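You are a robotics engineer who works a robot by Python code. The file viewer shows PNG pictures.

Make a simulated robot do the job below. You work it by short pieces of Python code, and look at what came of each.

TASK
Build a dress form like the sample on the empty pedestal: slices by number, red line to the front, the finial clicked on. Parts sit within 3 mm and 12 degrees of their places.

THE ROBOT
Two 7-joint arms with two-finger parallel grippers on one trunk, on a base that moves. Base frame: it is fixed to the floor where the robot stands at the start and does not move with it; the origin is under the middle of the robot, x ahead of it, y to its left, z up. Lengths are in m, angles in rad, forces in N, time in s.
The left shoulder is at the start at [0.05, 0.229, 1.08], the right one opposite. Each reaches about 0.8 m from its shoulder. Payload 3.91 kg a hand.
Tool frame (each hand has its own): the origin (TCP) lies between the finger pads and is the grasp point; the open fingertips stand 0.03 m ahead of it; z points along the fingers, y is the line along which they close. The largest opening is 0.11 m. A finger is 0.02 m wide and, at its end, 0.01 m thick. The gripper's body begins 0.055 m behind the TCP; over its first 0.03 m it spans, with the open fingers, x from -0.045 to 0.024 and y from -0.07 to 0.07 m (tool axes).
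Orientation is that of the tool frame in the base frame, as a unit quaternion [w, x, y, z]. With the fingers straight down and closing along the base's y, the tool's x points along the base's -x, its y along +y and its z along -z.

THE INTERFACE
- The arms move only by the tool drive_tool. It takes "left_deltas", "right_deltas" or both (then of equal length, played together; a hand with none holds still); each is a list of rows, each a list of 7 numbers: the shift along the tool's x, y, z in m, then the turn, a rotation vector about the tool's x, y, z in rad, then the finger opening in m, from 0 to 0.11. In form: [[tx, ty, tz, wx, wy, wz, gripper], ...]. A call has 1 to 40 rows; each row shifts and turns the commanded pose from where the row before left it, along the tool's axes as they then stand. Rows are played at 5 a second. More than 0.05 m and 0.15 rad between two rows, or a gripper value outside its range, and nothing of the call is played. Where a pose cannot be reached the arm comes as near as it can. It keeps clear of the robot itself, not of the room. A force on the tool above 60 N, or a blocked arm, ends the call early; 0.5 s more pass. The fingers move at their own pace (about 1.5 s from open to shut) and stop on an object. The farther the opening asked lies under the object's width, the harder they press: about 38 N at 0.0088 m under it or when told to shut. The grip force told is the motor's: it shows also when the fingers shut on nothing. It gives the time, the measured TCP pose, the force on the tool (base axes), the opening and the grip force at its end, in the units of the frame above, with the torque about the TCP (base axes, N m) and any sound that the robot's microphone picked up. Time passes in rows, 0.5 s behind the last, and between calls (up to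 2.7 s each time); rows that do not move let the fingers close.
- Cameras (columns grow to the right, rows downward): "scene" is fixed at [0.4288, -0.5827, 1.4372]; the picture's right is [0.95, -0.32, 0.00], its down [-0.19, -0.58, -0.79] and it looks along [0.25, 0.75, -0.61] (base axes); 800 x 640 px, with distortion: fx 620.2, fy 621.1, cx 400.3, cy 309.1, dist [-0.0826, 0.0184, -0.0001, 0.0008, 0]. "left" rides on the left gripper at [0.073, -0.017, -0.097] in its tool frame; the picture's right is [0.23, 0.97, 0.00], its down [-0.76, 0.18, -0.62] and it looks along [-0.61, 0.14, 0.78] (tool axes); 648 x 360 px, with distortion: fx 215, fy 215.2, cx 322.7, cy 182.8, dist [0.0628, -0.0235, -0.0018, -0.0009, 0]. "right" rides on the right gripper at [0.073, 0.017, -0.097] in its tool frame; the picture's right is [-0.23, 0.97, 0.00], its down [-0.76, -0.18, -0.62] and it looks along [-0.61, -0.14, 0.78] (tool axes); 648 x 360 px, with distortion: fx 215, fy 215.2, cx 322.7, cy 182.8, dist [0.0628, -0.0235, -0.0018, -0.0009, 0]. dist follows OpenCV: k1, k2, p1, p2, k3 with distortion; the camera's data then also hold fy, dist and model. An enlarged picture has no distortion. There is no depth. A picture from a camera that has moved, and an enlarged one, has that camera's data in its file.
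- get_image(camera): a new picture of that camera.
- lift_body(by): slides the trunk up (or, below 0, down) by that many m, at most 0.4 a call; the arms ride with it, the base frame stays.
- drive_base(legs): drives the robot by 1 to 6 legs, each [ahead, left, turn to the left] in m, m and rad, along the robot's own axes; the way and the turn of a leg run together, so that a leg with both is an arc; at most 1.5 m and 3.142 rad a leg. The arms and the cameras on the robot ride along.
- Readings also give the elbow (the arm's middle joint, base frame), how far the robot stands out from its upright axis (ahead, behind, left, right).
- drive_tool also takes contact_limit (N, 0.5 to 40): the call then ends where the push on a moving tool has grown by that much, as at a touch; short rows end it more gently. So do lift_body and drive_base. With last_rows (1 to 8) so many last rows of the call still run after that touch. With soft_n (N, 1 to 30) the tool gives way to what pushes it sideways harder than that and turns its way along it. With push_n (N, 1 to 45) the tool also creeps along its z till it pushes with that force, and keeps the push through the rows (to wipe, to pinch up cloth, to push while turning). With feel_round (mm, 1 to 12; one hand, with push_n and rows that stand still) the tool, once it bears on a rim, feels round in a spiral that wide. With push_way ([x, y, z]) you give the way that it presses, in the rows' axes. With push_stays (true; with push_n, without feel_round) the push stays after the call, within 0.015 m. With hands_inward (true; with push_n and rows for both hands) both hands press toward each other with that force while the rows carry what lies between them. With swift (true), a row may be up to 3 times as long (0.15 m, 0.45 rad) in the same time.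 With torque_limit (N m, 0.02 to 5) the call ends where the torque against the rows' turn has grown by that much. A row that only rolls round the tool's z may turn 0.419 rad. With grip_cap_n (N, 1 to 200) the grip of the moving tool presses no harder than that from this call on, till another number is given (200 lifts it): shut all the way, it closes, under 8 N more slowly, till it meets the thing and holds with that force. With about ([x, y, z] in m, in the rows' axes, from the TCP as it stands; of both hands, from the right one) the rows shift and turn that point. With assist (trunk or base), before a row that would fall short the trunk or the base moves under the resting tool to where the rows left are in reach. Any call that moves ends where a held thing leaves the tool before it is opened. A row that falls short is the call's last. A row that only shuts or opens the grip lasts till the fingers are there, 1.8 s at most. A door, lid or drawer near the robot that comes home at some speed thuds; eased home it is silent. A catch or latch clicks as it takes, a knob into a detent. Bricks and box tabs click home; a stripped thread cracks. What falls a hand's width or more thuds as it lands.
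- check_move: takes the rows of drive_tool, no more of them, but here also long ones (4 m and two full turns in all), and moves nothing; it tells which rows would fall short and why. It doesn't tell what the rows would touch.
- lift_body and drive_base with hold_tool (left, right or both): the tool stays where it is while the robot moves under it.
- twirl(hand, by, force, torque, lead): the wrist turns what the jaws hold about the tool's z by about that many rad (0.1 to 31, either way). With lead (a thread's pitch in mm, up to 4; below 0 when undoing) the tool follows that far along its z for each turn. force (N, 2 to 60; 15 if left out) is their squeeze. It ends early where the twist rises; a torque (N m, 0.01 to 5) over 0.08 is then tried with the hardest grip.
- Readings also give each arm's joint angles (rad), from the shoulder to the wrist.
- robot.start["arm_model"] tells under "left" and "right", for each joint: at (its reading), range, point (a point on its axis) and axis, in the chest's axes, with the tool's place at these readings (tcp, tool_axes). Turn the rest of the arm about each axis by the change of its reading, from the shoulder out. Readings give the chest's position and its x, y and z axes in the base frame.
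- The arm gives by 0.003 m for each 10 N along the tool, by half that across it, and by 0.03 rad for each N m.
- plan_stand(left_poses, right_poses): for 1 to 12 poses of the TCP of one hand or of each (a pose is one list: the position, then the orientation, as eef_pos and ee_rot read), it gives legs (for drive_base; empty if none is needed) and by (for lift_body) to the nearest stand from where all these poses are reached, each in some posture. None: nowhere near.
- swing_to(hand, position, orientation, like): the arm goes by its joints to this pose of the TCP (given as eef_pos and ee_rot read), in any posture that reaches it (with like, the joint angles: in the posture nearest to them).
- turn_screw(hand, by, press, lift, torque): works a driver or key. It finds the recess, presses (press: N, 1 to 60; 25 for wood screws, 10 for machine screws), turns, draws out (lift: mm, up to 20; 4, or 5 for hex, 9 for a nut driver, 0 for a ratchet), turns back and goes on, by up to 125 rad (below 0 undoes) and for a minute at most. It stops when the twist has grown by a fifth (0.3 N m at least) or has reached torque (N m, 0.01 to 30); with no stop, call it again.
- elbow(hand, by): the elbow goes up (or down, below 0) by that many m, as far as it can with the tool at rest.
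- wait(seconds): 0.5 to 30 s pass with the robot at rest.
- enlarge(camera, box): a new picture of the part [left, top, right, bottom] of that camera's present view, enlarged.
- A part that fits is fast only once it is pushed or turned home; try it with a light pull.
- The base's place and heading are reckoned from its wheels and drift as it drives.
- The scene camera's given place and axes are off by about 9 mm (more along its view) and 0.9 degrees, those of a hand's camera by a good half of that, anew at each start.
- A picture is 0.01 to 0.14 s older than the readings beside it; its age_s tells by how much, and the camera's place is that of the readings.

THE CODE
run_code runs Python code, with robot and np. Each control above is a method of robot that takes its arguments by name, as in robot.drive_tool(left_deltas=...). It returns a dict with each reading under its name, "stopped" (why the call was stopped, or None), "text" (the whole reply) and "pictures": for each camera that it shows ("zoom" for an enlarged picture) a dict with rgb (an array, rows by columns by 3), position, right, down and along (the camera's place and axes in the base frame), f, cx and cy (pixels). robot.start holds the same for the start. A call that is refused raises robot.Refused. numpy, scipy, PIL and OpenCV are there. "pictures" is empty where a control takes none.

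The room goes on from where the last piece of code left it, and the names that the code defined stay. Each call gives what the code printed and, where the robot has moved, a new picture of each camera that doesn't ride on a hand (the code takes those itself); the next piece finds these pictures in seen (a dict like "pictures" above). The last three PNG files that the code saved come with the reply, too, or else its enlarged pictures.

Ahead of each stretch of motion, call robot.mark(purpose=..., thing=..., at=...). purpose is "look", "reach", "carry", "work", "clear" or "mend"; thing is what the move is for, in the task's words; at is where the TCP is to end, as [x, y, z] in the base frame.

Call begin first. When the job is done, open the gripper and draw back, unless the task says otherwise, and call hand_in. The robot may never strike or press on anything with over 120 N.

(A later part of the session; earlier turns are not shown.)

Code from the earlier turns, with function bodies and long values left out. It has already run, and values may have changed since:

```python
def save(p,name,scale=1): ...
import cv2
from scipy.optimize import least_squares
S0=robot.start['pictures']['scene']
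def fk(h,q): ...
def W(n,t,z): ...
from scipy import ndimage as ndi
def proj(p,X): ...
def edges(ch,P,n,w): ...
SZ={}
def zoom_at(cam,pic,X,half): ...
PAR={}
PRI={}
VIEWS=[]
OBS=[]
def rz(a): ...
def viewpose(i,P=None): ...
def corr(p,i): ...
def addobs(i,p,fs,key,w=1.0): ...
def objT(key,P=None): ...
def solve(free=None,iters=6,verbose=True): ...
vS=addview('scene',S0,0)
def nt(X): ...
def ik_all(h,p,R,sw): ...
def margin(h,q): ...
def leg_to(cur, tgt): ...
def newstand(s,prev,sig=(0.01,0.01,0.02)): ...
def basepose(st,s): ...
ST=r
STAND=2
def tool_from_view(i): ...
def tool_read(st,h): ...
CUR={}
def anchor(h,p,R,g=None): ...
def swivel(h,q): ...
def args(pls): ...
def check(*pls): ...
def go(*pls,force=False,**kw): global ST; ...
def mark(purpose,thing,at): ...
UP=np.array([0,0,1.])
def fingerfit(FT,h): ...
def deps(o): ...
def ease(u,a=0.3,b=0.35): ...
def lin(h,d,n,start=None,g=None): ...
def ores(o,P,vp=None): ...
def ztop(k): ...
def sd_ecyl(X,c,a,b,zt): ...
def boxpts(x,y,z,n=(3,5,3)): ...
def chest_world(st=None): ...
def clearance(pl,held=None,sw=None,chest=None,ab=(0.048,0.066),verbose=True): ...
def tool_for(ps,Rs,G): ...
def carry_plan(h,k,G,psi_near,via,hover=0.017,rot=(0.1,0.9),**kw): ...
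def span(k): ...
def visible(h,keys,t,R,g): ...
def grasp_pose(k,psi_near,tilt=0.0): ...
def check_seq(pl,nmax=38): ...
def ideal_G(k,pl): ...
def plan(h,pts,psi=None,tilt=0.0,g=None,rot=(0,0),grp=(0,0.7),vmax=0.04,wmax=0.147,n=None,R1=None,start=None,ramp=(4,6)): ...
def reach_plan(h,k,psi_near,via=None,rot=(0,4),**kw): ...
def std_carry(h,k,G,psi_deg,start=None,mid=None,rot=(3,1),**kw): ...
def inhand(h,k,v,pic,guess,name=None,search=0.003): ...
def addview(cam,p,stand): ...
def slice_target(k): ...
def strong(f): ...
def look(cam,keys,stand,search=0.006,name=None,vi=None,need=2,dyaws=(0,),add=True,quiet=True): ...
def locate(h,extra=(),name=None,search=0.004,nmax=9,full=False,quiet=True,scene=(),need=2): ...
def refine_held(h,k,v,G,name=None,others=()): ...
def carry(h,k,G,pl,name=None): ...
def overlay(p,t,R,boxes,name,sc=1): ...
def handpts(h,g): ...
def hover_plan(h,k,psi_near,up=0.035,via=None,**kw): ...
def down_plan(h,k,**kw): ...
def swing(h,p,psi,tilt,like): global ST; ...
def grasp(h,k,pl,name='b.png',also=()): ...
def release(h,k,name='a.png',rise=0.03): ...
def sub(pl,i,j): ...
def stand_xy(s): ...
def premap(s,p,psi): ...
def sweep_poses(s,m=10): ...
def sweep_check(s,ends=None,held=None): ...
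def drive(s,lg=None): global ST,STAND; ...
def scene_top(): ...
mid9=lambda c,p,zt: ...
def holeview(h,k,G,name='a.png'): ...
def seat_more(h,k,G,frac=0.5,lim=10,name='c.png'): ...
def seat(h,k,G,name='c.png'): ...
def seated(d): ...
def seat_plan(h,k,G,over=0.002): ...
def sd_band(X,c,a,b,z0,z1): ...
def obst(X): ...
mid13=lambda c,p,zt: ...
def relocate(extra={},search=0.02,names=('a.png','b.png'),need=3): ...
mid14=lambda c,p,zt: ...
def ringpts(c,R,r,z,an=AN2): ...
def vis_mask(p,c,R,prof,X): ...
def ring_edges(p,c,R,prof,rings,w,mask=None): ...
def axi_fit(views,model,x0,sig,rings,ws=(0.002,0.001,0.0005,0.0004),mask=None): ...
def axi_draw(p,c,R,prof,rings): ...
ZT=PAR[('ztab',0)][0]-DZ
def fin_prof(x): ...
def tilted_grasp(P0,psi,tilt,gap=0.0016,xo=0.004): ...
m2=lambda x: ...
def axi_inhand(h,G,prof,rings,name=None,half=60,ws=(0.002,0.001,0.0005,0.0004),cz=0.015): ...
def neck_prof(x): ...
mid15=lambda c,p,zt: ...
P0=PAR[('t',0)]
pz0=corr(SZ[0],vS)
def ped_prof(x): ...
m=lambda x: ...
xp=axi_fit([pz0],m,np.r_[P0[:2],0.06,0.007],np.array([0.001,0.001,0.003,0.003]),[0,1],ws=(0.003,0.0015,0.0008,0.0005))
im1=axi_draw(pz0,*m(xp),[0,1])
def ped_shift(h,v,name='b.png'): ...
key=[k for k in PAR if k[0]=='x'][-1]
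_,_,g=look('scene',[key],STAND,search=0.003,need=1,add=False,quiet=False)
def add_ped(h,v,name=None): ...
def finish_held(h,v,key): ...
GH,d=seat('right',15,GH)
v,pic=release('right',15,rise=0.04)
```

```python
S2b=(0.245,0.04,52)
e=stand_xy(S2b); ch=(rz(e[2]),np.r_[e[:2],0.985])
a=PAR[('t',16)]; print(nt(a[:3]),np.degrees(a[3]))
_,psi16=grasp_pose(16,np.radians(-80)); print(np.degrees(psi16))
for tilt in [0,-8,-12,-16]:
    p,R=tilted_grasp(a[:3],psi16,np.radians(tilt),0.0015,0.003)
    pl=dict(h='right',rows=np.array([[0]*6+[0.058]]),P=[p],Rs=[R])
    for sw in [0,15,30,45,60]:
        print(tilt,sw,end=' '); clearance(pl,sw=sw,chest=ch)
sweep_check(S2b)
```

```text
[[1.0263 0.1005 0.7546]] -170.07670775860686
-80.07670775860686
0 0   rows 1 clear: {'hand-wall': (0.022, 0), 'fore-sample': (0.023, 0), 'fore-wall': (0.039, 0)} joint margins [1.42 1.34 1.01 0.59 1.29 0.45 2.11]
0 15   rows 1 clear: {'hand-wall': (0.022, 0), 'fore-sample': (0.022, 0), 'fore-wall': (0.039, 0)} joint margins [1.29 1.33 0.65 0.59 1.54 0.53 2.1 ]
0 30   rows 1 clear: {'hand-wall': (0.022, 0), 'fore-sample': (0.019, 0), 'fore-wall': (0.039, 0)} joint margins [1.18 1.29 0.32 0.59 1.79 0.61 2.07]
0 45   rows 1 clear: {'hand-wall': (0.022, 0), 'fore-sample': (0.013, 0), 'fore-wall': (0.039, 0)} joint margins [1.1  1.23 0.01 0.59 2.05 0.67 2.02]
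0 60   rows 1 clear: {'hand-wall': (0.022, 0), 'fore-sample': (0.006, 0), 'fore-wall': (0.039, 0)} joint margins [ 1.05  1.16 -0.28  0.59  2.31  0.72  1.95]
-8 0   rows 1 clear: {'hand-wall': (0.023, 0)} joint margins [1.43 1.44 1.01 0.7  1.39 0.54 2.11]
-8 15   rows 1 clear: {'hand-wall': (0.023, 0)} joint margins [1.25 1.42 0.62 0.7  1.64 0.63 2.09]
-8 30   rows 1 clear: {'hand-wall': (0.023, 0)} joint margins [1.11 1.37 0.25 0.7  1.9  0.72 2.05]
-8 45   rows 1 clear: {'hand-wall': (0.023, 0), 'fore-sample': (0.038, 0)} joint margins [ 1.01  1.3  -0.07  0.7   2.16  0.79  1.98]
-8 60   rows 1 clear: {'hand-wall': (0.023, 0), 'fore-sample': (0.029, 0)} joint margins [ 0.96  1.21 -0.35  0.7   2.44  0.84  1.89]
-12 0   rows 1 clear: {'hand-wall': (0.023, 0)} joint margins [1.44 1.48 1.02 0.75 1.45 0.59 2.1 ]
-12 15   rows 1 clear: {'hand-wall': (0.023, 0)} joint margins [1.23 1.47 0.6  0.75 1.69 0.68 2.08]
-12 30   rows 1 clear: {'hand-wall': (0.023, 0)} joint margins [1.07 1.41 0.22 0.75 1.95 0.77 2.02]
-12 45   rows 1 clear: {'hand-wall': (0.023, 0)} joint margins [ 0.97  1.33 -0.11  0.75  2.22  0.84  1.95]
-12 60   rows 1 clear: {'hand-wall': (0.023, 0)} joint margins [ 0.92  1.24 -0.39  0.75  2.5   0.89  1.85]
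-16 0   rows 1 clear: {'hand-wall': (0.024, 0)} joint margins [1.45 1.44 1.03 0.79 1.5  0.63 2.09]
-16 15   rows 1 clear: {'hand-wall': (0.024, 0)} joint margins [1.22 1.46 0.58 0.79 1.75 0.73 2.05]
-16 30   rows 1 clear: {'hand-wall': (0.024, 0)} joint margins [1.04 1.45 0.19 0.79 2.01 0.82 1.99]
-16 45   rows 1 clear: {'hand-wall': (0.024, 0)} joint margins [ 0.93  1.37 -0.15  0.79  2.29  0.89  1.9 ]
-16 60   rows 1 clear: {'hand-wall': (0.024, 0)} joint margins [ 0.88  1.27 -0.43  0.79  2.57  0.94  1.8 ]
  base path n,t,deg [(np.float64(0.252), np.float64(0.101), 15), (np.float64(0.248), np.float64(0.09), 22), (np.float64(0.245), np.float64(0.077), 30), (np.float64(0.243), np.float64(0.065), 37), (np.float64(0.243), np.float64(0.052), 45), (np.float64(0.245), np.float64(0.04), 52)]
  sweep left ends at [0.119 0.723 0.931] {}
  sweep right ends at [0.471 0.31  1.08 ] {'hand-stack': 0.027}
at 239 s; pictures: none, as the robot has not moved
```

```python
T16=np.radians(-10)
a=PAR[('t',16)]; p16,R16=tilted_grasp(a[:3],psi16,T16,0.0015,0.003)
hov=p16+UP*0.04
plr=plan('right',[W(0.66,0.10,1.085),W(0.80,-0.02,1.03),W(0.93,-0.03,0.93),W(1.01,0.04,0.86),hov],psi=psi16,tilt=T16,g=span(16)+0.018,rot=(1,3))
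for sw in [10,25,40]: clearance(plr,sw=sw,chest=ch)
Ro,to=objT(('t',16)); G=(R16.T@(to-p16),R16.T@Ro); print(G[0])
st=dict(p=p16,R=R16,psi=psi16,tilt=T16,g=span(16)-0.008)
def via16(p): return [p16+UP*0.03,W(1.01,0.04,0.87),W(0.93,-0.04,0.94),W(0.80,-0.04,1.03),W(0.66,0.10,p[2]+0.03),p+UP*0.02]
plc=carry_plan('right',16,G,np.radians(-75),via16,start=st,rot=(3,1))
for sw in [10,25,40]: clearance(plc,held=G,sw=sw,chest=ch)
print(np.degrees([plc['end']['psi'],plc['end']['tilt']]))
for sw in [10,25,40,55]:
    r=ik_all('right',ch[0].T@(plc['end']['p']-ch[1]),ch[0].T@plc['end']['R'],np.radians(sw)); print(sw,np.round(r[0],2) if r else None, np.round(margin('right',r[0]),2) if r else '')
print(plan_stand if 'plan_stand' in globals() else '')
```

```text
rows 21 clear: {'hand-stack': (0.027, 3), 'hand-wall': (0.023, 21)} joint margins [-1.91  1.21 -0.54  0.59  1.61  0.12  0.96]
  rows 21 clear: {'hand-stack': (0.027, 3), 'hand-wall': (0.023, 21)} joint margins [-1.89  1.15 -0.52  0.59  1.85  0.26  1.12]
  rows 21 clear: {'hand-stack': (0.027, 3), 'hand-wall': (0.023, 21)} joint margins [-1.96  1.01 -0.51  0.59  2.08  0.39  1.29]
[-0.0035  0.      0.033 ]
  rows 22 clear: {'hand-stack': (0.021, 22), 'hand-wall': (0.023, 0), 'held-stack': (0.005, 22), 'held-wall': (0.036, 0)} joint margins [-1.85  1.28 -0.55  0.55  1.58  0.26  2.1 ]
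  rows 22 clear: {'hand-stack': (0.021, 22), 'hand-wall': (0.023, 0), 'held-stack': (0.005, 22), 'held-wall': (0.036, 0)} joint margins [-1.86  1.16 -0.51  0.55  1.84  0.4   2.05]
  rows 22 clear: {'hand-stack': (0.021, 22), 'hand-wall': (0.023, 0), 'held-stack': (0.005, 22), 'held-wall': (0.036, 0)} joint margins [-1.95  0.95 -0.52  0.55  2.1   0.52  1.99]
[-74.9609 -10.    ]
10 [ 2.56  0.9  -1.76  1.96 -0.84  1.72  0.44] [0.4  1.3  0.8  0.55 2.02 0.29 2.56]
25 [ 2.87  0.82 -2.14  1.96 -0.71  1.56  0.28] [0.1  1.22 0.42 0.55 2.15 0.44 2.72]
40 [ 3.09  0.68 -2.44  1.96 -0.56  1.43  0.11] [-0.12  1.08  0.12  0.55  2.3   0.57  2.9 ]
55 [-3.06  0.5  -2.67  1.96 -0.38  1.33 -0.09] [-1.9   0.9  -0.11  0.55  2.48  0.67  2.91]
at 239 s; pictures: none, as the robot has not moved
```

```python
am=robot.start['arm_model']['right']
print([ (np.round(j['range'],2)) for j in am['joints']] if 'joints' in am else am)
P=fk('right',np.array(ST['right_joint angles']))[2]; print(np.linalg.norm(P[3]-P[1]),np.linalg.norm(P[5]-P[3]),P[1], np.linalg.norm(fk('right',np.array(ST['right_joint angles']))[0]-P[5]))
def chs(s,z=0.985):
    e=stand_xy(s); return (rz(e[2]),np.r_[e[:2],z])
def qat(s,p,R,sw,h='right',z=0.985):
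    Rc,c=chs(s,z); r=ik_all(h,Rc.T@(p-c),Rc.T@R,np.radians(sw)); return r[0] if r else None
for s in [(0.30,0.10,15),(0.30,0.16,15),(0.285,0.10,25),(0.27,0.08,32),(0.26,0.06,40)]:
    for tl in [-10,-16]:
        p,R=tilted_grasp(a[:3],psi16,np.radians(tl),0.0015,0.003)
        pl=dict(h='right',rows=np.array([[0]*6+[0.058]]),P=[p],Rs=[R]); print(s,tl,end=' '); clearance(pl,sw=20,chest=chs(s))
        print('     q',np.round(qat(s,p,R,20),2) if qat(s,p,R,20) is not None else None)
```

```text
{'at': [1.59331, 0.18623, -1.21091, 1.6071, -1.53327, 1.93365, -1.70972], 'range': [[-1.15192, 2.96706], [-0.40143, 2.56563], [-2.56563, 2.56563], [0.03491, 2.51327], [-2.86234, 2.86234], [-2.00713, 2.00713], [-3.00197, 3.00197]], 'point': [[0.05, -0.1646, 0.0], [0.05, -0.229, 0.0], [0.1414, -0.2462, 0.0021], [0.3579, -0.268, 0.014], [0.3901, -0.1821, 0.0487], [0.4165, 0.0067, 0.1212], [0.4165, 0.0067, 0.0662]], 'axis': [[0.0, -1.0, 0.0], [0.0225, 0.0, -0.9997], [0.9825, -0.1851, 0.0221], [-0.0862, -0.3461, 0.9342], [0.1295, 0.9259, 0.355], [-0.9904, 0.1385, 0.0], [0.0, 0.0, -1.0]], 'slides': [False, False, False, False, False, False, False], 'tcp': [0.4165, 0.0067, -0.0688], 'tool_axes': [[-1.0, 0.0001, 0.0], [0.0001, 1.0, 0.0], [0.0, 0.0, -1.0]]}
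0.3106742643861075 0.3006476452179996 [ 0.05  -0.229  0.   ] 0.19000000000000003
(0.3, 0.1, 15) -10   rows 1 clear: {'hand-wall': (0.023, 0)} joint margins [ 9.  9.  9. -9.  9.  9.  9.]
     q None
(0.3, 0.1, 15) -16   rows 1 clear: {'hand-wall': (0.024, 0)} joint margins [ 9.  9.  9. -9.  9.  9.  9.]
     q None
(0.3, 0.16, 15) -10   rows 1 clear: {'hand-wall': (0.023, 0)} joint margins [ 9.  9.  9. -9.  9.  9.  9.]
     q None
(0.3, 0.16, 15) -16   rows 1 clear: {'hand-wall': (0.024, 0)} joint margins [ 9.  9.  9. -9.  9.  9.  9.]
     q None
(0.285, 0.1, 25) -10   rows 1 clear: {'hand-wall': (0.023, 0)} joint margins [ 9.  9.  9. -9.  9.  9.  9.]
     q None
(0.285, 0.1, 25) -16   rows 1 clear: {'hand-wall': (0.024, 0)} joint margins [1.36 0.77 0.63 0.29 1.89 0.63 1.84]
     q [ 1.6   0.37 -1.93  0.32 -0.97  1.37 -1.16]
(0.27, 0.08, 32) -10   rows 1 clear: {'hand-wall': (0.023, 0), 'fore-sample': (0.031, 0)} joint margins [1.36 0.84 0.63 0.26 1.79 0.58 1.89]
     q [ 1.61  0.44 -1.93  0.29 -1.07  1.42 -1.11]
(0.27, 0.08, 32) -16   rows 1 clear: {'hand-wall': (0.024, 0)} joint margins [1.33 0.96 0.61 0.44 1.87 0.68 1.92]
     q [ 1.64  0.56 -1.95  0.47 -0.99  1.33 -1.09]
(0.26, 0.06, 40) -10   rows 1 clear: {'hand-wall': (0.023, 0)} joint margins [1.29 1.11 0.59 0.53 1.77 0.65 2.01]
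     q [ 1.67  0.71 -1.98  0.57 -1.09  1.36 -0.99]
(0.26, 0.06, 40) -16   rows 1 clear: {'hand-wall': (0.024, 0)} joint margins [1.27 1.19 0.57 0.63 1.85 0.73 2.  ]
     q [ 1.69  0.79 -2.    0.66 -1.01  1.28 -1.01]
at 239 s; pictures: none, as the robot has not moved
```

```python
def virt(s,pls,h='right',step=3):
    """check_move for plans as if run from stand s, the tool being held still during the drive"""
    B,lg=sweep_poses(s,4); b=B[0]; P=[];Rs=[]
    def back(x,p,R): D=rz(b[2]-x[2]); return D@(p-np.r_[x[:2],0])+np.r_[b[:2],0],D@R
    for x in B: p,R=back(x,CUR[h]['p'],CUR[h]['R']); P.append(p);Rs.append(R)
    ends=[]
    for pl in pls:
        ix=list(range(step,len(pl['P'])-1,step))+[len(pl['P'])-1]
        for i in ix: p,R=back(B[-1],pl['P'][i],pl['Rs'][i]); P.append(p);Rs.append(R)
        ends.append(len(P)-1)
    print('  ends at rows',ends,check_seq(dict(h=h,P=P,Rs=Rs),nmax=40))
T16=np.radians(-12); p16,R16=tilted_grasp(a[:3],psi16,T16,0.0015,0.003); G=(R16.T@(to-p16),R16.T@Ro); st=dict(p=p16,R=R16,psi=psi16,tilt=T16,g=span(16)-0.008)
plr=plan('right',[W(0.68,0.10,1.07),W(0.80,0.01,0.99),W(0.92,-0.02,0.90),W(1.01,0.04,0.85),p16+UP*0.035,p16],psi=psi16,tilt=T16,g=span(16)+0.018,rot=(1,5))
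def via16(p): return [p16+UP*0.03,W(1.01,0.04,0.85),W(0.92,-0.025,0.90),W(0.79,0.0,0.99),W(0.68,0.09,p[2]+0.015),p+UP*0.018]
plc=carry_plan('right',16,G,np.radians(-75),via16,start=st,rot=(3,1))
for s in [(0.26,0.06,40),(0.26,0.02,40),(0.25,0.04,46),(0.245,0.04,52)]:
    print(s); 
    for sw in [5,20]:
        clearance(plr,sw=sw,chest=chs(s)); clearance(plc,held=G,sw=sw,chest=chs(s))
    virt(s,[plr,plc])
```

```text
(0.26, 0.06, 40)
  rows 21 clear: {'hand-sample': (0.021, 10), 'hand-stack': (0.021, 3), 'hand-wall': (0.023, 21)} joint margins [0.16 1.   0.06 0.57 1.54 0.06 0.95]
  rows 21 clear: {'hand-sample': (0.02, 9), 'hand-stack': (0.021, 21), 'hand-wall': (0.023, 0), 'held-stack': (0.005, 21), 'held-wall': (0.036, 0)} joint margins [-0.08  1.13 -0.15  0.57  1.54  0.25  2.04]
  rows 21 clear: {'hand-sample': (0.021, 10), 'hand-stack': (0.021, 3), 'hand-wall': (0.023, 21)} joint margins [-0.06  1.01 -0.31  0.57  1.79  0.21  1.09]
  rows 21 clear: {'hand-sample': (0.02, 9), 'hand-stack': (0.021, 21), 'hand-wall': (0.023, 0), 'held-stack': (0.005, 21), 'held-wall': (0.036, 0)} joint margins [-1.99  1.13 -0.44  0.57  1.8   0.41  2.01]
  ends at rows [11, 18] every row is in reach
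(0.26, 0.02, 40)
  rows 21 clear: {'hand-sample': (0.021, 10), 'hand-stack': (0.021, 3), 'hand-wall': (0.023, 21)} joint margins [0.44 0.89 0.33 0.38 1.55 0.05 0.96]
  rows 21 clear: {'hand-sample': (0.02, 9), 'hand-stack': (0.021, 21), 'hand-wall': (0.023, 0), 'held-stack': (0.005, 21), 'held-wall': (0.036, 0)} joint margins [0.23 1.   0.17 0.38 1.55 0.24 2.01]
  rows 21 clear: {'hand-sample': (0.021, 10), 'hand-stack': (0.021, 3), 'hand-wall': (0.023, 21)} joint margins [ 0.15  0.9  -0.1   0.38  1.77  0.21  1.09]
  rows 21 clear: {'hand-sample': (0.02, 9), 'hand-stack': (0.021, 21), 'hand-wall': (0.023, 0), 'held-stack': (0.005, 21), 'held-wall': (0.036, 0)} joint margins [-0.02  0.99 -0.21  0.38  1.8   0.4   1.99]
  ends at rows [11, 18] every row is in reach
(0.25, 0.04, 46)
  rows 21 clear: {'hand-sample': (0.021, 10), 'hand-stack': (0.021, 3), 'hand-wall': (0.023, 21)} joint margins [-0.15  1.08 -0.3   0.61  1.54  0.06  0.93]
  rows 21 clear: {'hand-sample': (0.02, 9), 'hand-stack': (0.021, 21), 'hand-wall': (0.023, 0), 'held-stack': (0.005, 21), 'held-wall': (0.036, 0)} joint margins [-1.95  1.21 -0.49  0.59  1.54  0.25  2.07]
  rows 21 clear: {'hand-sample': (0.021, 10), 'hand-stack': (0.021, 3), 'hand-wall': (0.023, 21)} joint margins [-1.97  1.07 -0.54  0.61  1.79  0.21  1.08]
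  rows 21 clear: {'hand-sample': (0.02, 9), 'hand-stack': (0.021, 21), 'hand-wall': (0.023, 0), 'held-stack': (0.005, 21), 'held-wall': (0.036, 0)} joint margins [-1.88  1.18 -0.56  0.59  1.79  0.41  2.04]
  ends at rows [11, 18] every row is in reach
(0.245, 0.04, 52)
  rows 21 clear: {'hand-sample': (0.021, 10), 'hand-stack': (0.021, 3), 'hand-wall': (0.023, 21)} joint margins [-1.87  1.19 -0.55  0.56  1.53  0.06  0.91]
  rows 21 clear: {'hand-sample': (0.02, 9), 'hand-stack': (0.021, 21), 'hand-wall': (0.023, 0), 'held-stack': (0.005, 21), 'held-wall': (0.036, 0)} joint margins [-1.9   1.19 -0.49  0.53  1.53  0.25  2.1 ]
  rows 21 clear: {'hand-sample': (0.021, 10), 'hand-stack': (0.021, 3), 'hand-wall': (0.023, 21)} joint margins [-1.86  1.17 -0.57  0.56  1.78  0.22  1.06]
  rows 21 clear: {'hand-sample': (0.02, 9), 'hand-stack': (0.021, 21), 'hand-wall': (0.023, 0), 'held-stack': (0.005, 21), 'held-wall': (0.036, 0)} joint margins [-1.88  1.27 -0.52  0.53  1.78  0.41  2.06]
  ends at rows [11, 18] right hand would fall short: row 15 (row 15: joint 6 at its end (1 is at the shoulder); short by 0.027 m and 0.0 rad; another posture of the arm reaches the last pose; with assist the robot looks for a place from which the rows are in reach)
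at 239 s; pictures: scene
```

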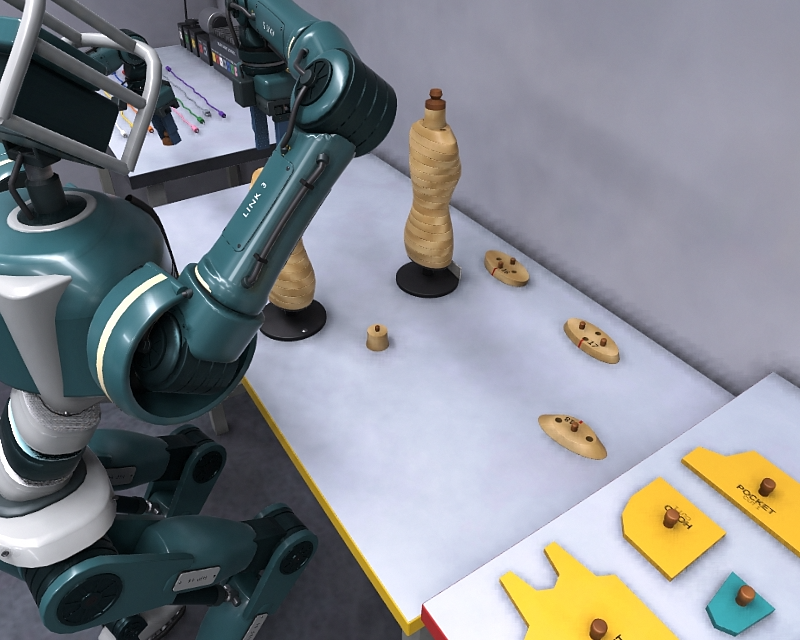

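```python
S7=(0.256,0.05,40)
def reach16(): return plan('right',[W(0.68,0.085,1.07),W(0.80,-0.015,0.98),W(0.92,-0.04,0.89),W(1.005,0.03,0.85),p16+UP*0.04],psi=psi16,tilt=T16,g=span(16)+0.018,rot=(1,3))
plr=reach16()
def via16(p): return [p16+UP*0.03,W(1.005,0.03,0.85),W(0.92,-0.04,0.89),W(0.79,-0.015,0.98),W(0.68,0.08,p[2]+0.012),p+UP*0.016]
plc=carry_plan('right',16,G,np.radians(-75),via16,start=st,rot=(3,1))
for sw in [0,20,35]:
    clearance(plr,sw=sw,chest=chs(S7)); clearance(plc,held=G,sw=sw,chest=chs(S7))
virt(S7,[plr,plc]); sweep_check(S7)
print(np.round(nt(plc['P']),3))
```

```text
rows 21 clear: {'hand-sample': (0.037, 10), 'hand-stack': (0.022, 3), 'hand-wall': (0.023, 21)} joint margins [0.24 0.96 0.18 0.46 1.47 0.   0.92]
  rows 22 clear: {'hand-sample': (0.031, 10), 'hand-stack': (0.021, 22), 'hand-wall': (0.023, 0), 'held-stack': (0.005, 22), 'held-wall': (0.036, 0)} joint margins [ 0.01  1.09 -0.03  0.47  1.46  0.19  2.01]
  rows 21 clear: {'hand-sample': (0.037, 10), 'hand-stack': (0.022, 3), 'hand-wall': (0.023, 21)} joint margins [-0.1   0.99 -0.36  0.46  1.75  0.21  1.1 ]
  rows 22 clear: {'hand-sample': (0.031, 10), 'hand-stack': (0.021, 22), 'hand-wall': (0.023, 0), 'held-stack': (0.005, 22), 'held-wall': (0.036, 0)} joint margins [-1.98  1.08 -0.47  0.47  1.8   0.41  1.98]
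  rows 21 clear: {'hand-sample': (0.037, 10), 'hand-stack': (0.022, 3), 'hand-wall': (0.023, 21)} joint margins [-0.17  0.93 -0.56  0.46  1.97  0.35  1.26]
  rows 22 clear: {'hand-sample': (0.031, 10), 'hand-stack': (0.021, 22), 'hand-wall': (0.023, 0), 'held-stack': (0.005, 22), 'held-wall': (0.036, 0)} joint margins [-1.94  1.04 -0.57  0.47  2.05  0.55  1.94]
  ends at rows [11, 19] every row is in reach
  base path n,t,deg [(np.float64(0.252), np.float64(0.101), 15), (np.float64(0.251), np.float64(0.091), 20), (np.float64(0.251), np.float64(0.081), 25), (np.float64(0.252), np.float64(0.07), 30), (np.float64(0.254), np.float64(0.06), 35), (np.float64(0.256), np.float64(0.05), 40)]
  sweep left ends at [0.274 0.745 0.931] {}
  sweep right ends at [0.533 0.267 1.08 ] {'hand-stack': 0.027}
[[ 1.026  0.097  0.788]
 [ 1.026  0.097  0.791]
 [ 1.024  0.092  0.806]
 [ 1.017  0.074  0.826]
 [ 1.003  0.045  0.843]
 [ 0.982  0.017  0.858]
 [ 0.956 -0.005  0.873]
 [ 0.926 -0.02   0.89 ]
 [ 0.894 -0.027  0.91 ]
 [ 0.863 -0.025  0.931]
 [ 0.833 -0.019  0.952]
 [ 0.804 -0.008  0.974]
 [ 0.777  0.006  0.997]
 [ 0.751  0.023  1.019]
 [ 0.726  0.043  1.039]
 [ 0.701  0.065  1.056]
 [ 0.676  0.09   1.07 ]
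 [ 0.651  0.116  1.08 ]
 [ 0.629  0.14   1.085]
 [ 0.611  0.16   1.085]
 [ 0.6    0.173  1.082]
 [ 0.595  0.178  1.077]
 [ 0.595  0.178  1.075]]
at 239 s; pictures: scene
```

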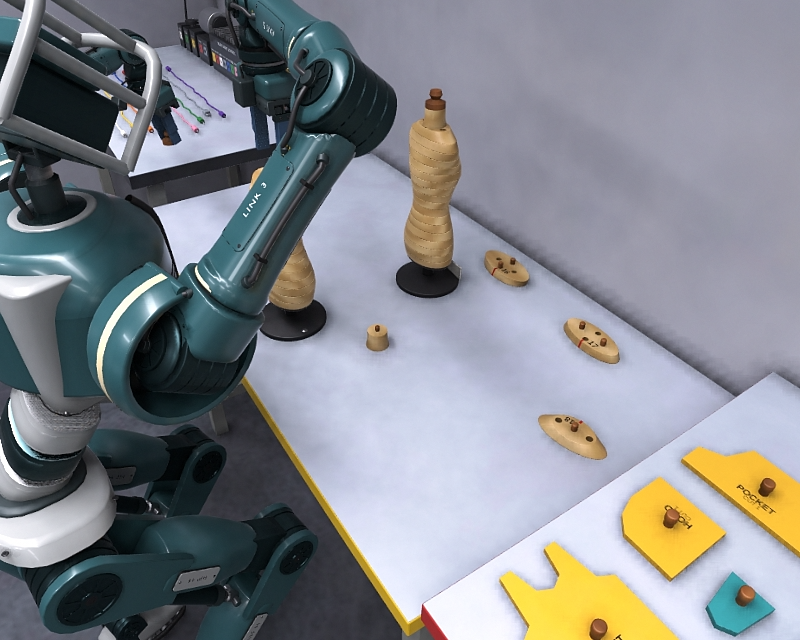

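```python
def drive_h(s,holdh='right'):
    global ST,STAND
    b=basepose(ST,STAND); lg=leg_to(b,stand_xy(s)); r=robot.drive_base(legs=[lg],hold_tool=holdh); ST=r
    newstand(STAND+1,STAND,(0.012,0.012,0.025)); STAND+=1; b2=basepose(ST,STAND); D=rz(b2[2]-b[2])
    for h in CUR:
        c=CUR[h]
        if h==holdh: print('  held tool moved by reading mm',np.round((tool_read(ST,h)[0]-c['p'])*1e3,1)); anchor(h,*tool_read(ST,h)); continue
        c['p']=D@(c['p']-np.r_[b[:2],0])+np.r_[b2[:2],0]; c['R']=D@c['R']; c['psi']+=b2[2]-b[2]
    print('drive',np.round(lg,3),'stop',r['stopped']); print(r['text']); return r
mark('reach','slice 16',p16)
r=drive_h(S7)
print(swivel('right',ST['right_joint angles']))
pic=robot.get_image(camera='right')['pictures']['right']; save(pic['rgb'],'a.png',1.5)
```

```text
held tool moved by reading mm [ 3.9 -2.5  0. ]
drive [-0.021 -0.047  0.435] stop None
t: 243.6
left_eef_pos: [0.1009, 0.7921, 0.9307]
left_ee_rot: [0.107, -0.481, 0.868, 0.062]
left_ft_force: [-0.2, -0.7, 0.4]
left_wrist_torque: [0.02, 0.01, -0.05]
left_grip_width: 0.0327
left_finger_force: 34.1
left_joint angles: [2.323, 1.347, -2.07, 1.473, 1.651, -1.581, 0.185]
left_elbow: [-0.1045, 0.5298, 1.0337]
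right_eef_pos: [0.5437, 0.319, 1.0798]
right_ee_rot: [-0.004, 0.993, 0.116, 0.0]
right_ft_force: [0.2, -0.4, 0.7]
right_wrist_torque: [-0.01, 0.02, 0.02]
right_grip_width: 0.0762
right_finger_force: 0.2
right_joint angles: [2.59, 0.552, -1.897, 1.738, -0.705, 1.693, 1.789]
right_elbow: [0.6597, 0.0459, 1.2155]
trunk travel left (down, up): [-0.205, 0.298]
robot x, y, heading: [0.2439, 0.1159, 0.919]
stands out: [0.486, 0.295, 0.583, 0.442]
chest position: [0.2409, 0.1145, 0.9843]
chest axes: [[0.6046, 0.7965, -0.0001], [-0.7965, 0.6046, -0.0002], [-0.0001, 0.0002, 1.0]]
30.526881467256928
at 244 s; pictures: scene, a.png
```

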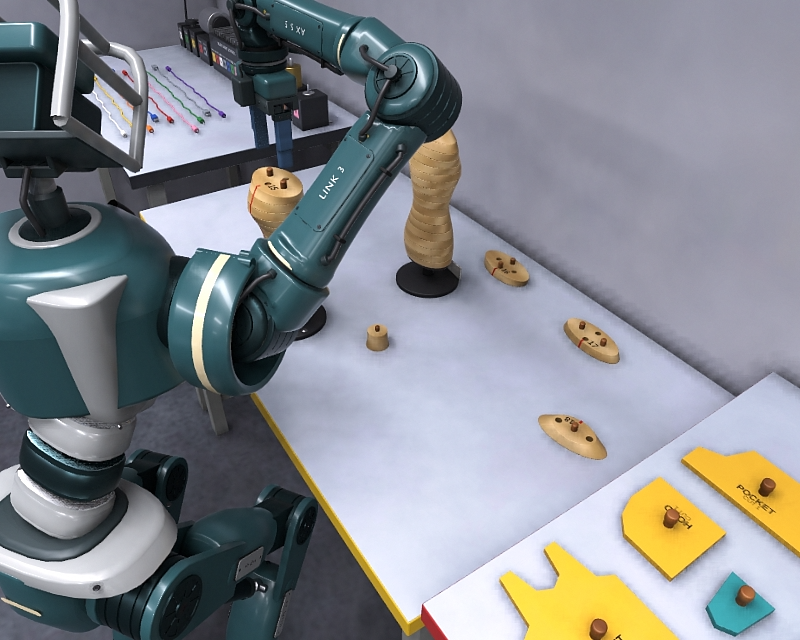

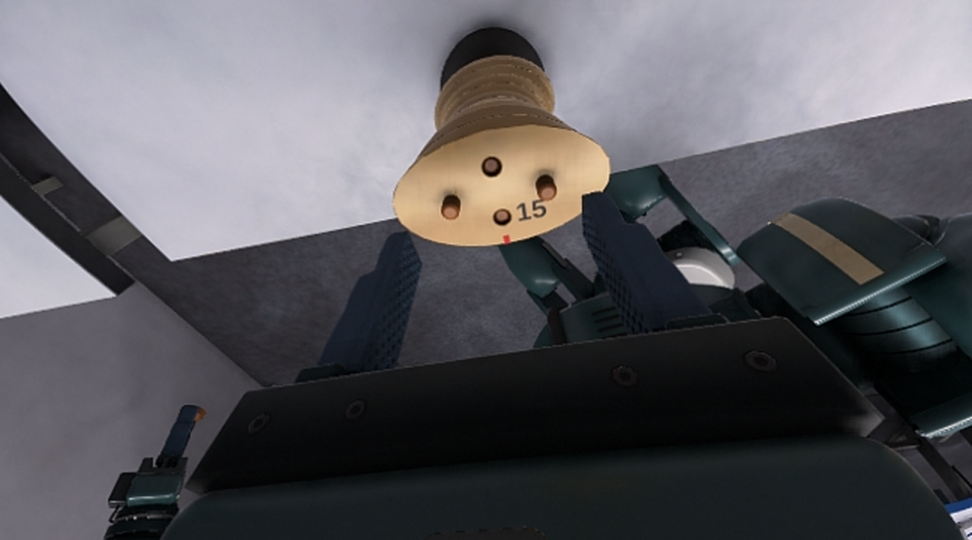

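```python
relocate(extra={'right':[('s',15)]},search=0.01,need=2)
v,pic=locate('right',[('s',15)],name='a.png',full=True)
print(np.round((PAR[('s',15)][:2]-PAR[('t',0)][:2])*1e3,2))
a=PAR[('t',16)]; p16,R16=tilted_grasp(a[:3],psi16,T16,0.0015,0.003)
plr=reach16()
for sw in [5,30]: clearance(plr,sw=sw)
print(check(plr))
# elbow path vs sample
Rc,c=chest_world()
for i in range(0,len(plr['P']),3):
    r=ik_all('right',Rc.T@(plr['P'][i]-c),Rc.T@plr['Rs'][i],np.radians(20))
    J=fk('right',r[0])[2]@Rc.T+c; print(i,np.round(r[0],2),np.round(nt(J[3])[0],2))
```

```text
right [(('s', 15), 4)]
  left []
  stand [-13.3   8.7  32.5] +- [0.7 0.7 2.7]
  base n,t,deg 0.256 0.051 40.1
  located by [('s', np.int64(4)), ('scene', np.int64(2))] max res 0.3 vs cmd mm [ 0.1 -0.7 -0.1] mrad [-0. -0.  0.] sd [0.51 0.44 0.46]
[ 0.54 -0.67]
  rows 21 clear: {'hand-sample': (0.037, 10), 'hand-stack': (0.022, 3), 'hand-wall': (0.023, 21)} joint margins [ 0.09  0.98 -0.03  0.46  1.55  0.06  0.97]
  rows 21 clear: {'hand-sample': (0.037, 10), 'hand-stack': (0.022, 3), 'hand-wall': (0.023, 21)} joint margins [-0.16  0.96 -0.51  0.46  1.9   0.3   1.21]
every row is in reach
0 [ 2.43  0.58 -1.69  1.74 -0.8   1.8   1.89] [ 0.68 -0.1   1.19]
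3 [ 2.54  0.7  -1.83  1.8  -0.79  1.78  1.7 ] [ 0.67 -0.14  1.19]
6 [ 2.85  0.9  -2.32  1.89 -0.86  1.69  1.06] [ 0.65 -0.22  1.18]
9 [ 3.07  1.   -2.79  1.88 -0.99  1.53  0.45] [ 0.63 -0.27  1.16]
12 [ 2.94  1.1  -2.91  1.68 -1.09  1.38 -0.11] [ 0.65 -0.27  1.12]
15 [ 2.29  1.08 -2.43  1.24 -1.09  1.34 -0.63] [ 0.71 -0.21  1.08]
18 [ 1.83  0.8  -2.06  0.7  -1.05  1.39 -0.96] [ 0.75 -0.11  1.03]
21 [ 1.74  0.67 -2.    0.49 -1.04  1.42 -1.02] [ 0.75 -0.07  1.02]
at 244 s; pictures: scene, a.png
```

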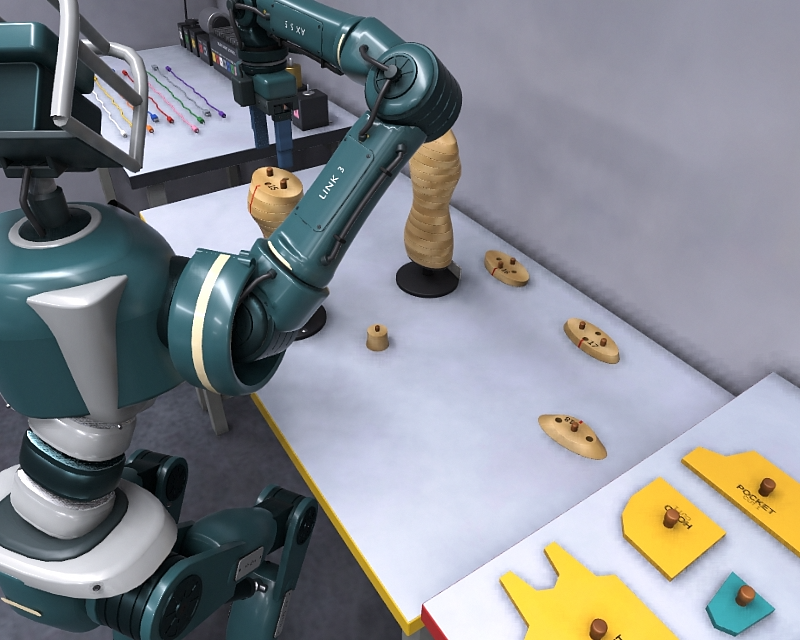

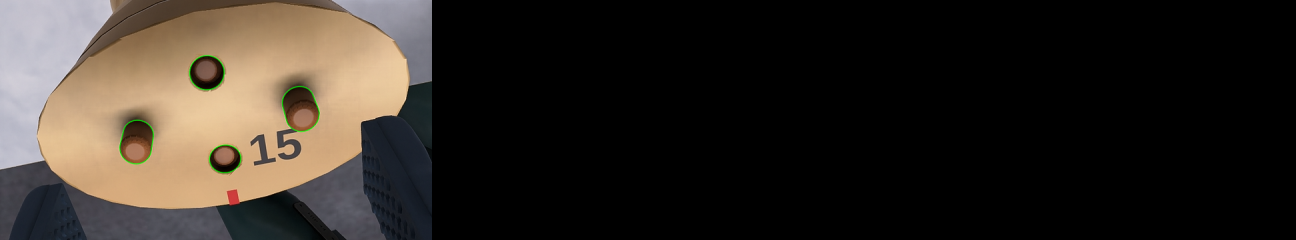

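```python
mark('reach','slice 16',p16)
r=go(plr)
v,pic=locate('right',name='a.png',search=0.008,full=True)
save(pic['rgb'],'b.png',1.5)
```

```text
[right] t=248.0 stop=None pos [0.9689 0.3538 0.8258] err mm [ 0.5  1.3 -2. ] rot mrad [ 4.  0. -3.] F [-0.8, 0.1, -0.6] w 0.0581 gf 0.0
    q [ 1.72  0.66 -1.97  0.48 -1.06  1.42 -1.02] sw 19 elbow ntz [ 0.746 -0.065  1.016] chest z 0.985 ["right joints allow a turn about the tool's z of: [4.014, -1.92]"]
  located by [(16, np.int64(4))] max res 0.3 vs cmd mm [-0.1  0.9 -1.1] mrad [ 4. -0. -2.] sd [0.47 0.57 0.47]
at 248 s; pictures: scene, a.png, b.png
```

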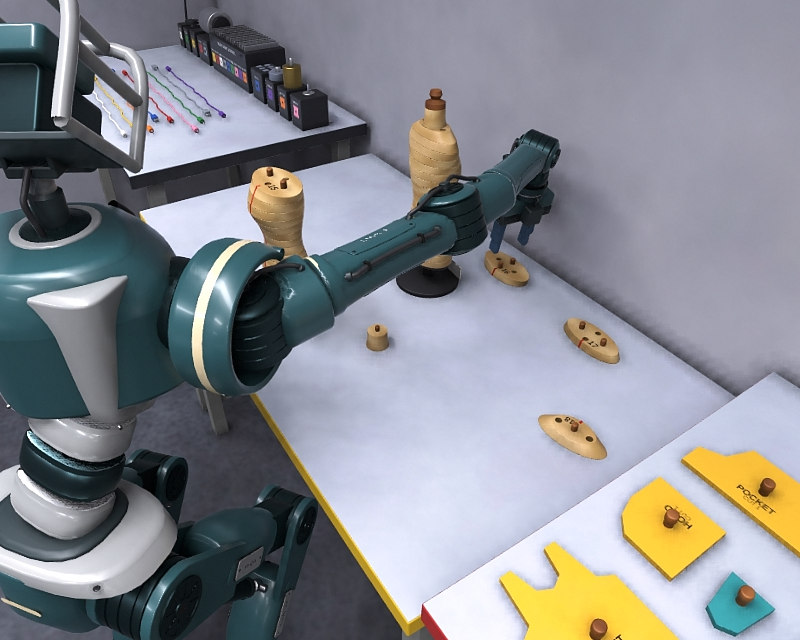

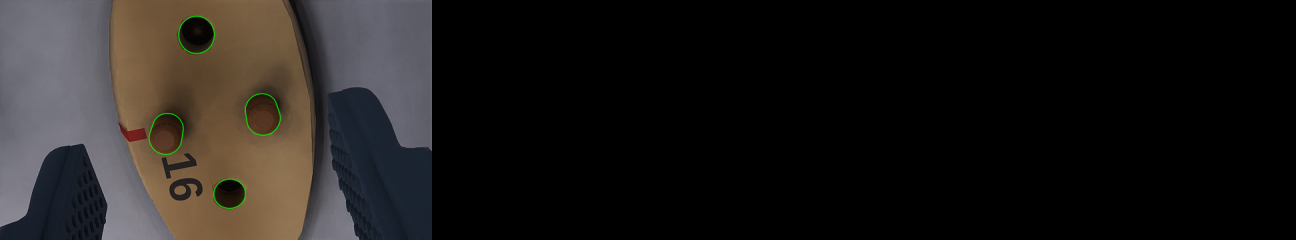

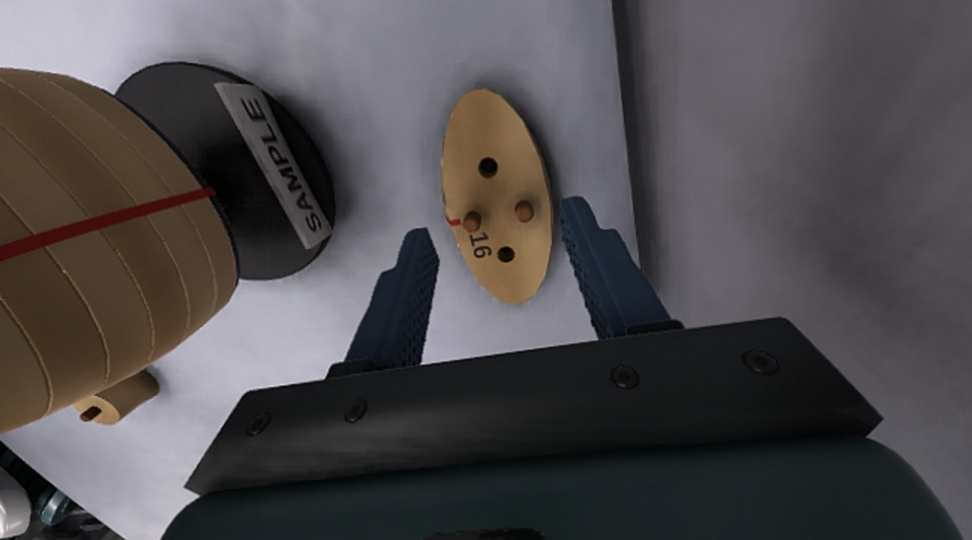

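```python
z=robot.enlarge(camera='right',box=[60,30,240,200])['pictures']['zoom']; im=(255*np.clip(z['rgb']/255.*1.4,0,1)**0.6).astype(np.uint8); save(im,'a.png',1)
z=robot.enlarge(camera='scene',box=[230,150,340,260])['pictures']['zoom']; save(z['rgb'],'b.png',1)
```

```text
at 248 s; pictures: a.png, b.png
```

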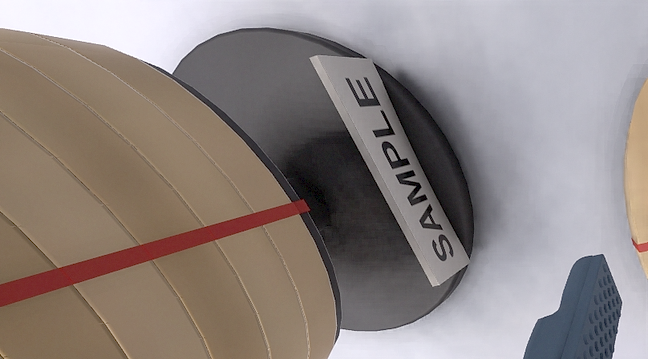

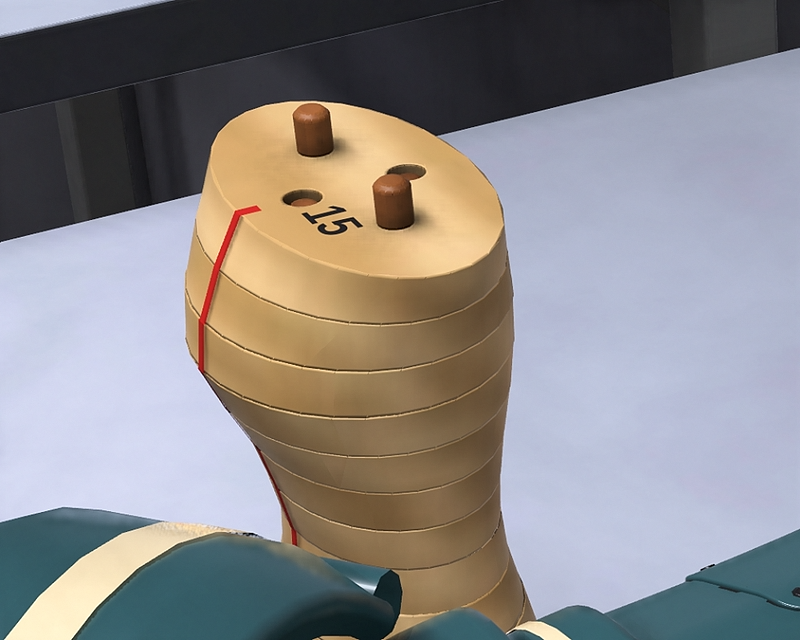

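```python
a=PAR[('t',16)]; _,psi16=grasp_pose(16,np.radians(-80)); p16,R16=tilted_grasp(a[:3],psi16,T16,0.0018,0.003)
pl=plan('right',[p16+UP*0.02,p16],psi=psi16,tilt=T16,g=span(16)+0.018)
print(len(pl['rows']))
G=grasp('right',16,pl)
print(np.round(G[0]*1e3,2))
```

```text
6
[right] t=250.2 stop=None pos [0.9699 0.3525 0.7873] err mm [ 1.5 -0.  -0.8] rot mrad [-4.  1. -4.] F [0.6, -0.6, 0.7] w 0.0386 gf 26.6
    q [ 1.65  0.66 -1.96  0.48 -1.06  1.37 -1.03] sw 20 elbow ntz [ 0.754 -0.065  0.995] chest z 0.985 ["right joints allow a turn about the tool's z of: [4.014, -1.92]"]
  located by [] max res -1.0 vs cmd mm [0.6 0.  1.6] mrad [-4.  3. -2.] sd [0.7 0.7 0.7]
  in hand 4 feats, p mm [-3.38 -0.05 34.79] d rot mrad [ 1. -4.  0.] res 0.5
[-3.38 -0.05 34.79]
at 250 s; pictures: scene, b.png
```

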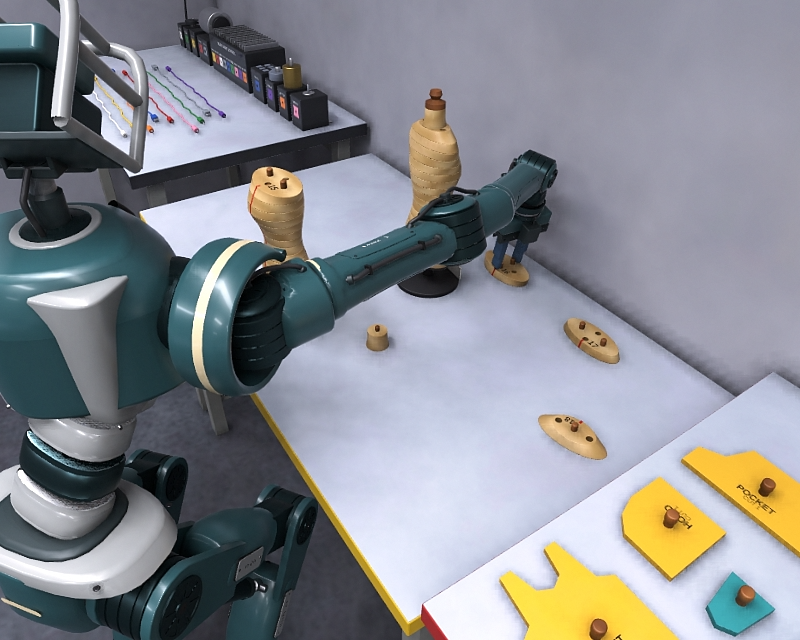

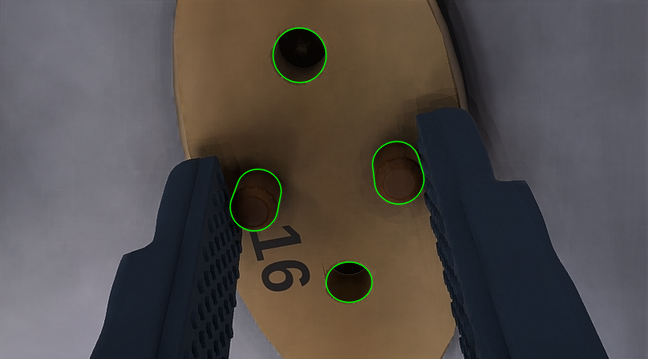

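```python
p16=CUR['right']['p'].copy()
plc=carry_plan('right',16,G,np.radians(-75),via16,rot=(3,1),vmax=0.036)
b1,_=clearance(plc,held=G,sw=10,ab=(0.04,0.075)); print(check(plc))
if min(v[0] for k,v in b1.items() if 'sample' in k)>0.02:
    G=carry('right',16,G,plc,'b.png'); holeview('right',16,G)
```

```text
rows 23 clear: {'hand-sample': (0.033, 10), 'hand-stack': (0.022, 23), 'hand-wall': (0.022, 0), 'held-stack': (0.005, 23)} joint margins [-0.17  1.08 -0.3   0.45  1.63  0.31  1.99]
every row is in reach
[right] t=255.2 stop=None pos [0.5304 0.3189 1.0739] err mm [-0.9 -2.8 -2.3] rot mrad [-0.  1.  5.] F [-0.2, -0.1, -0.6] w 0.0386 gf 26.3
    q [ 2.51  0.72 -1.74  1.89 -0.82  1.58  0.31] sw 19 elbow ntz [ 0.678 -0.143  1.18 ] chest z 0.984 ["right joints allow a turn about the tool's z of: [2.967, -3.491]"]
  located by [] max res -1.0 vs cmd mm [-0.7 -1.8 -2. ] mrad [ 1. -0.  4.] sd [0.7 0.7 0.7]
  in hand 4 feats, p mm [-3.31 -0.02 34.77] d rot mrad [-1.  3. -1.] res 0.4
  held: scene feats 2 other 0 moved by mm [0.19 0.14 0.46] sd [0.18 0.65 0.33] max res 0.2
at 255 s; pictures: scene, b.png, a.png
```

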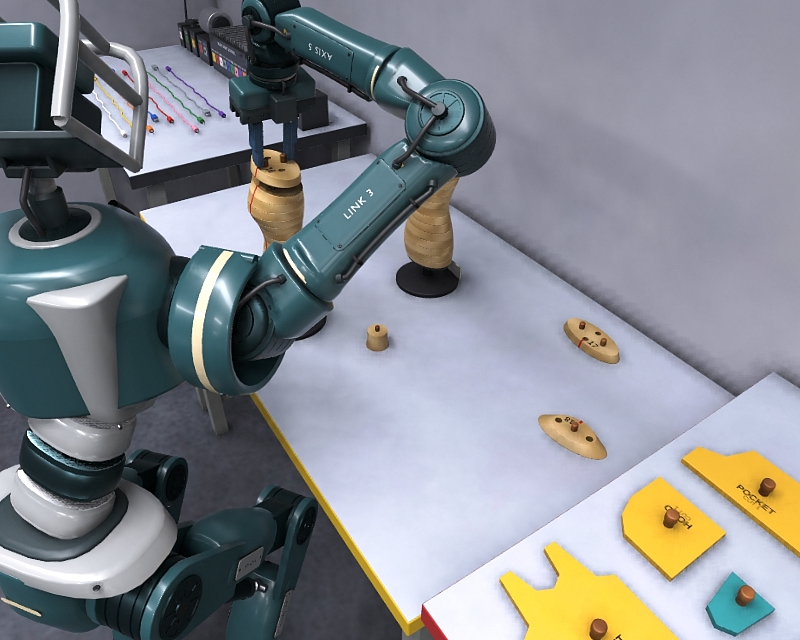

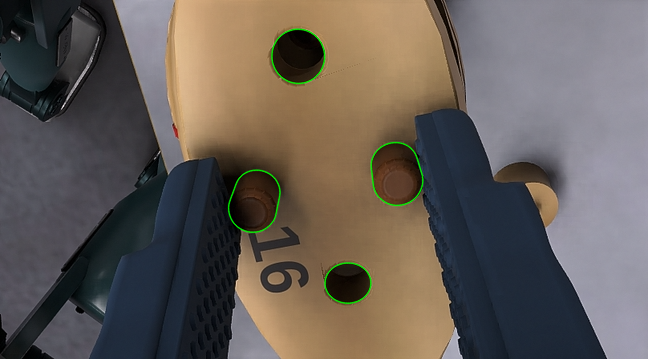

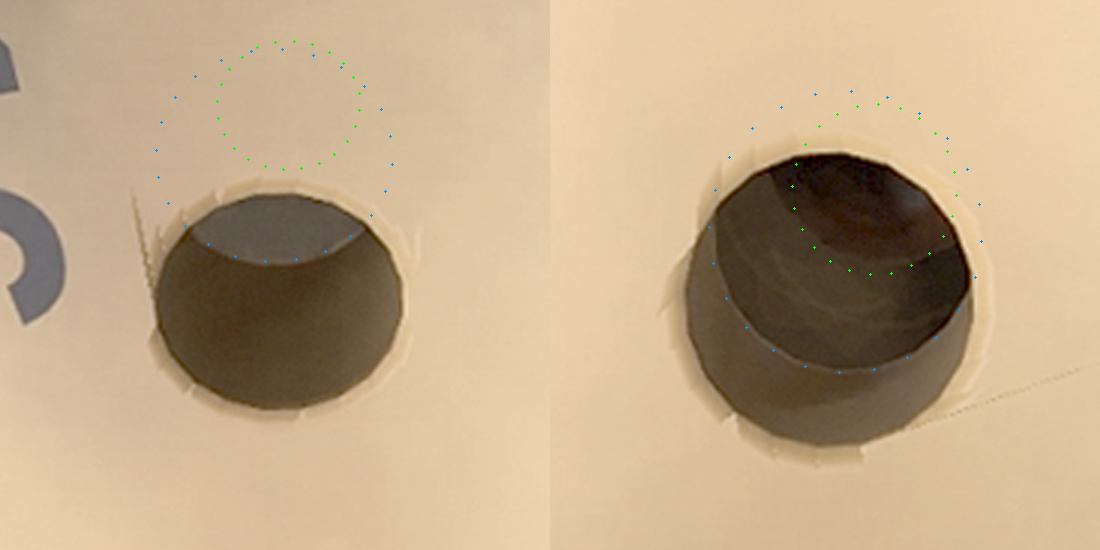

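```python
scene_top()
G,d=seat('right',16,G); holeview('right',16,G); print(seated(d))
```

```text
scene sees 0 of slice 15 [ 0.56 -0.68 -0.11]
  trim mm [  0.54   1.71 -15.46] mrad [-5.3  1.  -4.1] ease [-0.4  0.5  0. ]
[right] t=257.8 stop=None pos [0.531  0.3224 1.0568] err mm [ 0.1  0.1 -0.2] rot mrad [3. 1. 2.] F [0.9, 0.1, 5.1] w 0.0386 gf 27.2
    q [ 2.51  0.72 -1.78  1.93 -0.83  1.54  0.32] sw 20 elbow ntz [ 0.677 -0.145  1.18 ] chest z 0.984 ["right joints allow a turn about the tool's z of: [2.967, -3.491]"]
  located by [] max res -1.0 vs cmd mm [1.1 1.1 1.4] mrad [ 3. -2.  3.] sd [0.7 0.7 0.7]
  in hand 4 feats, p mm [-3.21  0.02 34.6 ] d rot mrad [-1.  0.  1.] res 0.4
  held: scene feats 2 other 0 moved by mm [-1.25 -0.09 -0.55] sd [0.18 0.64 0.33] max res 0.3
  slice vs place mm [-0.49  1.65 -1.16]
True
at 258 s; pictures: scene, c.png, a.png
```

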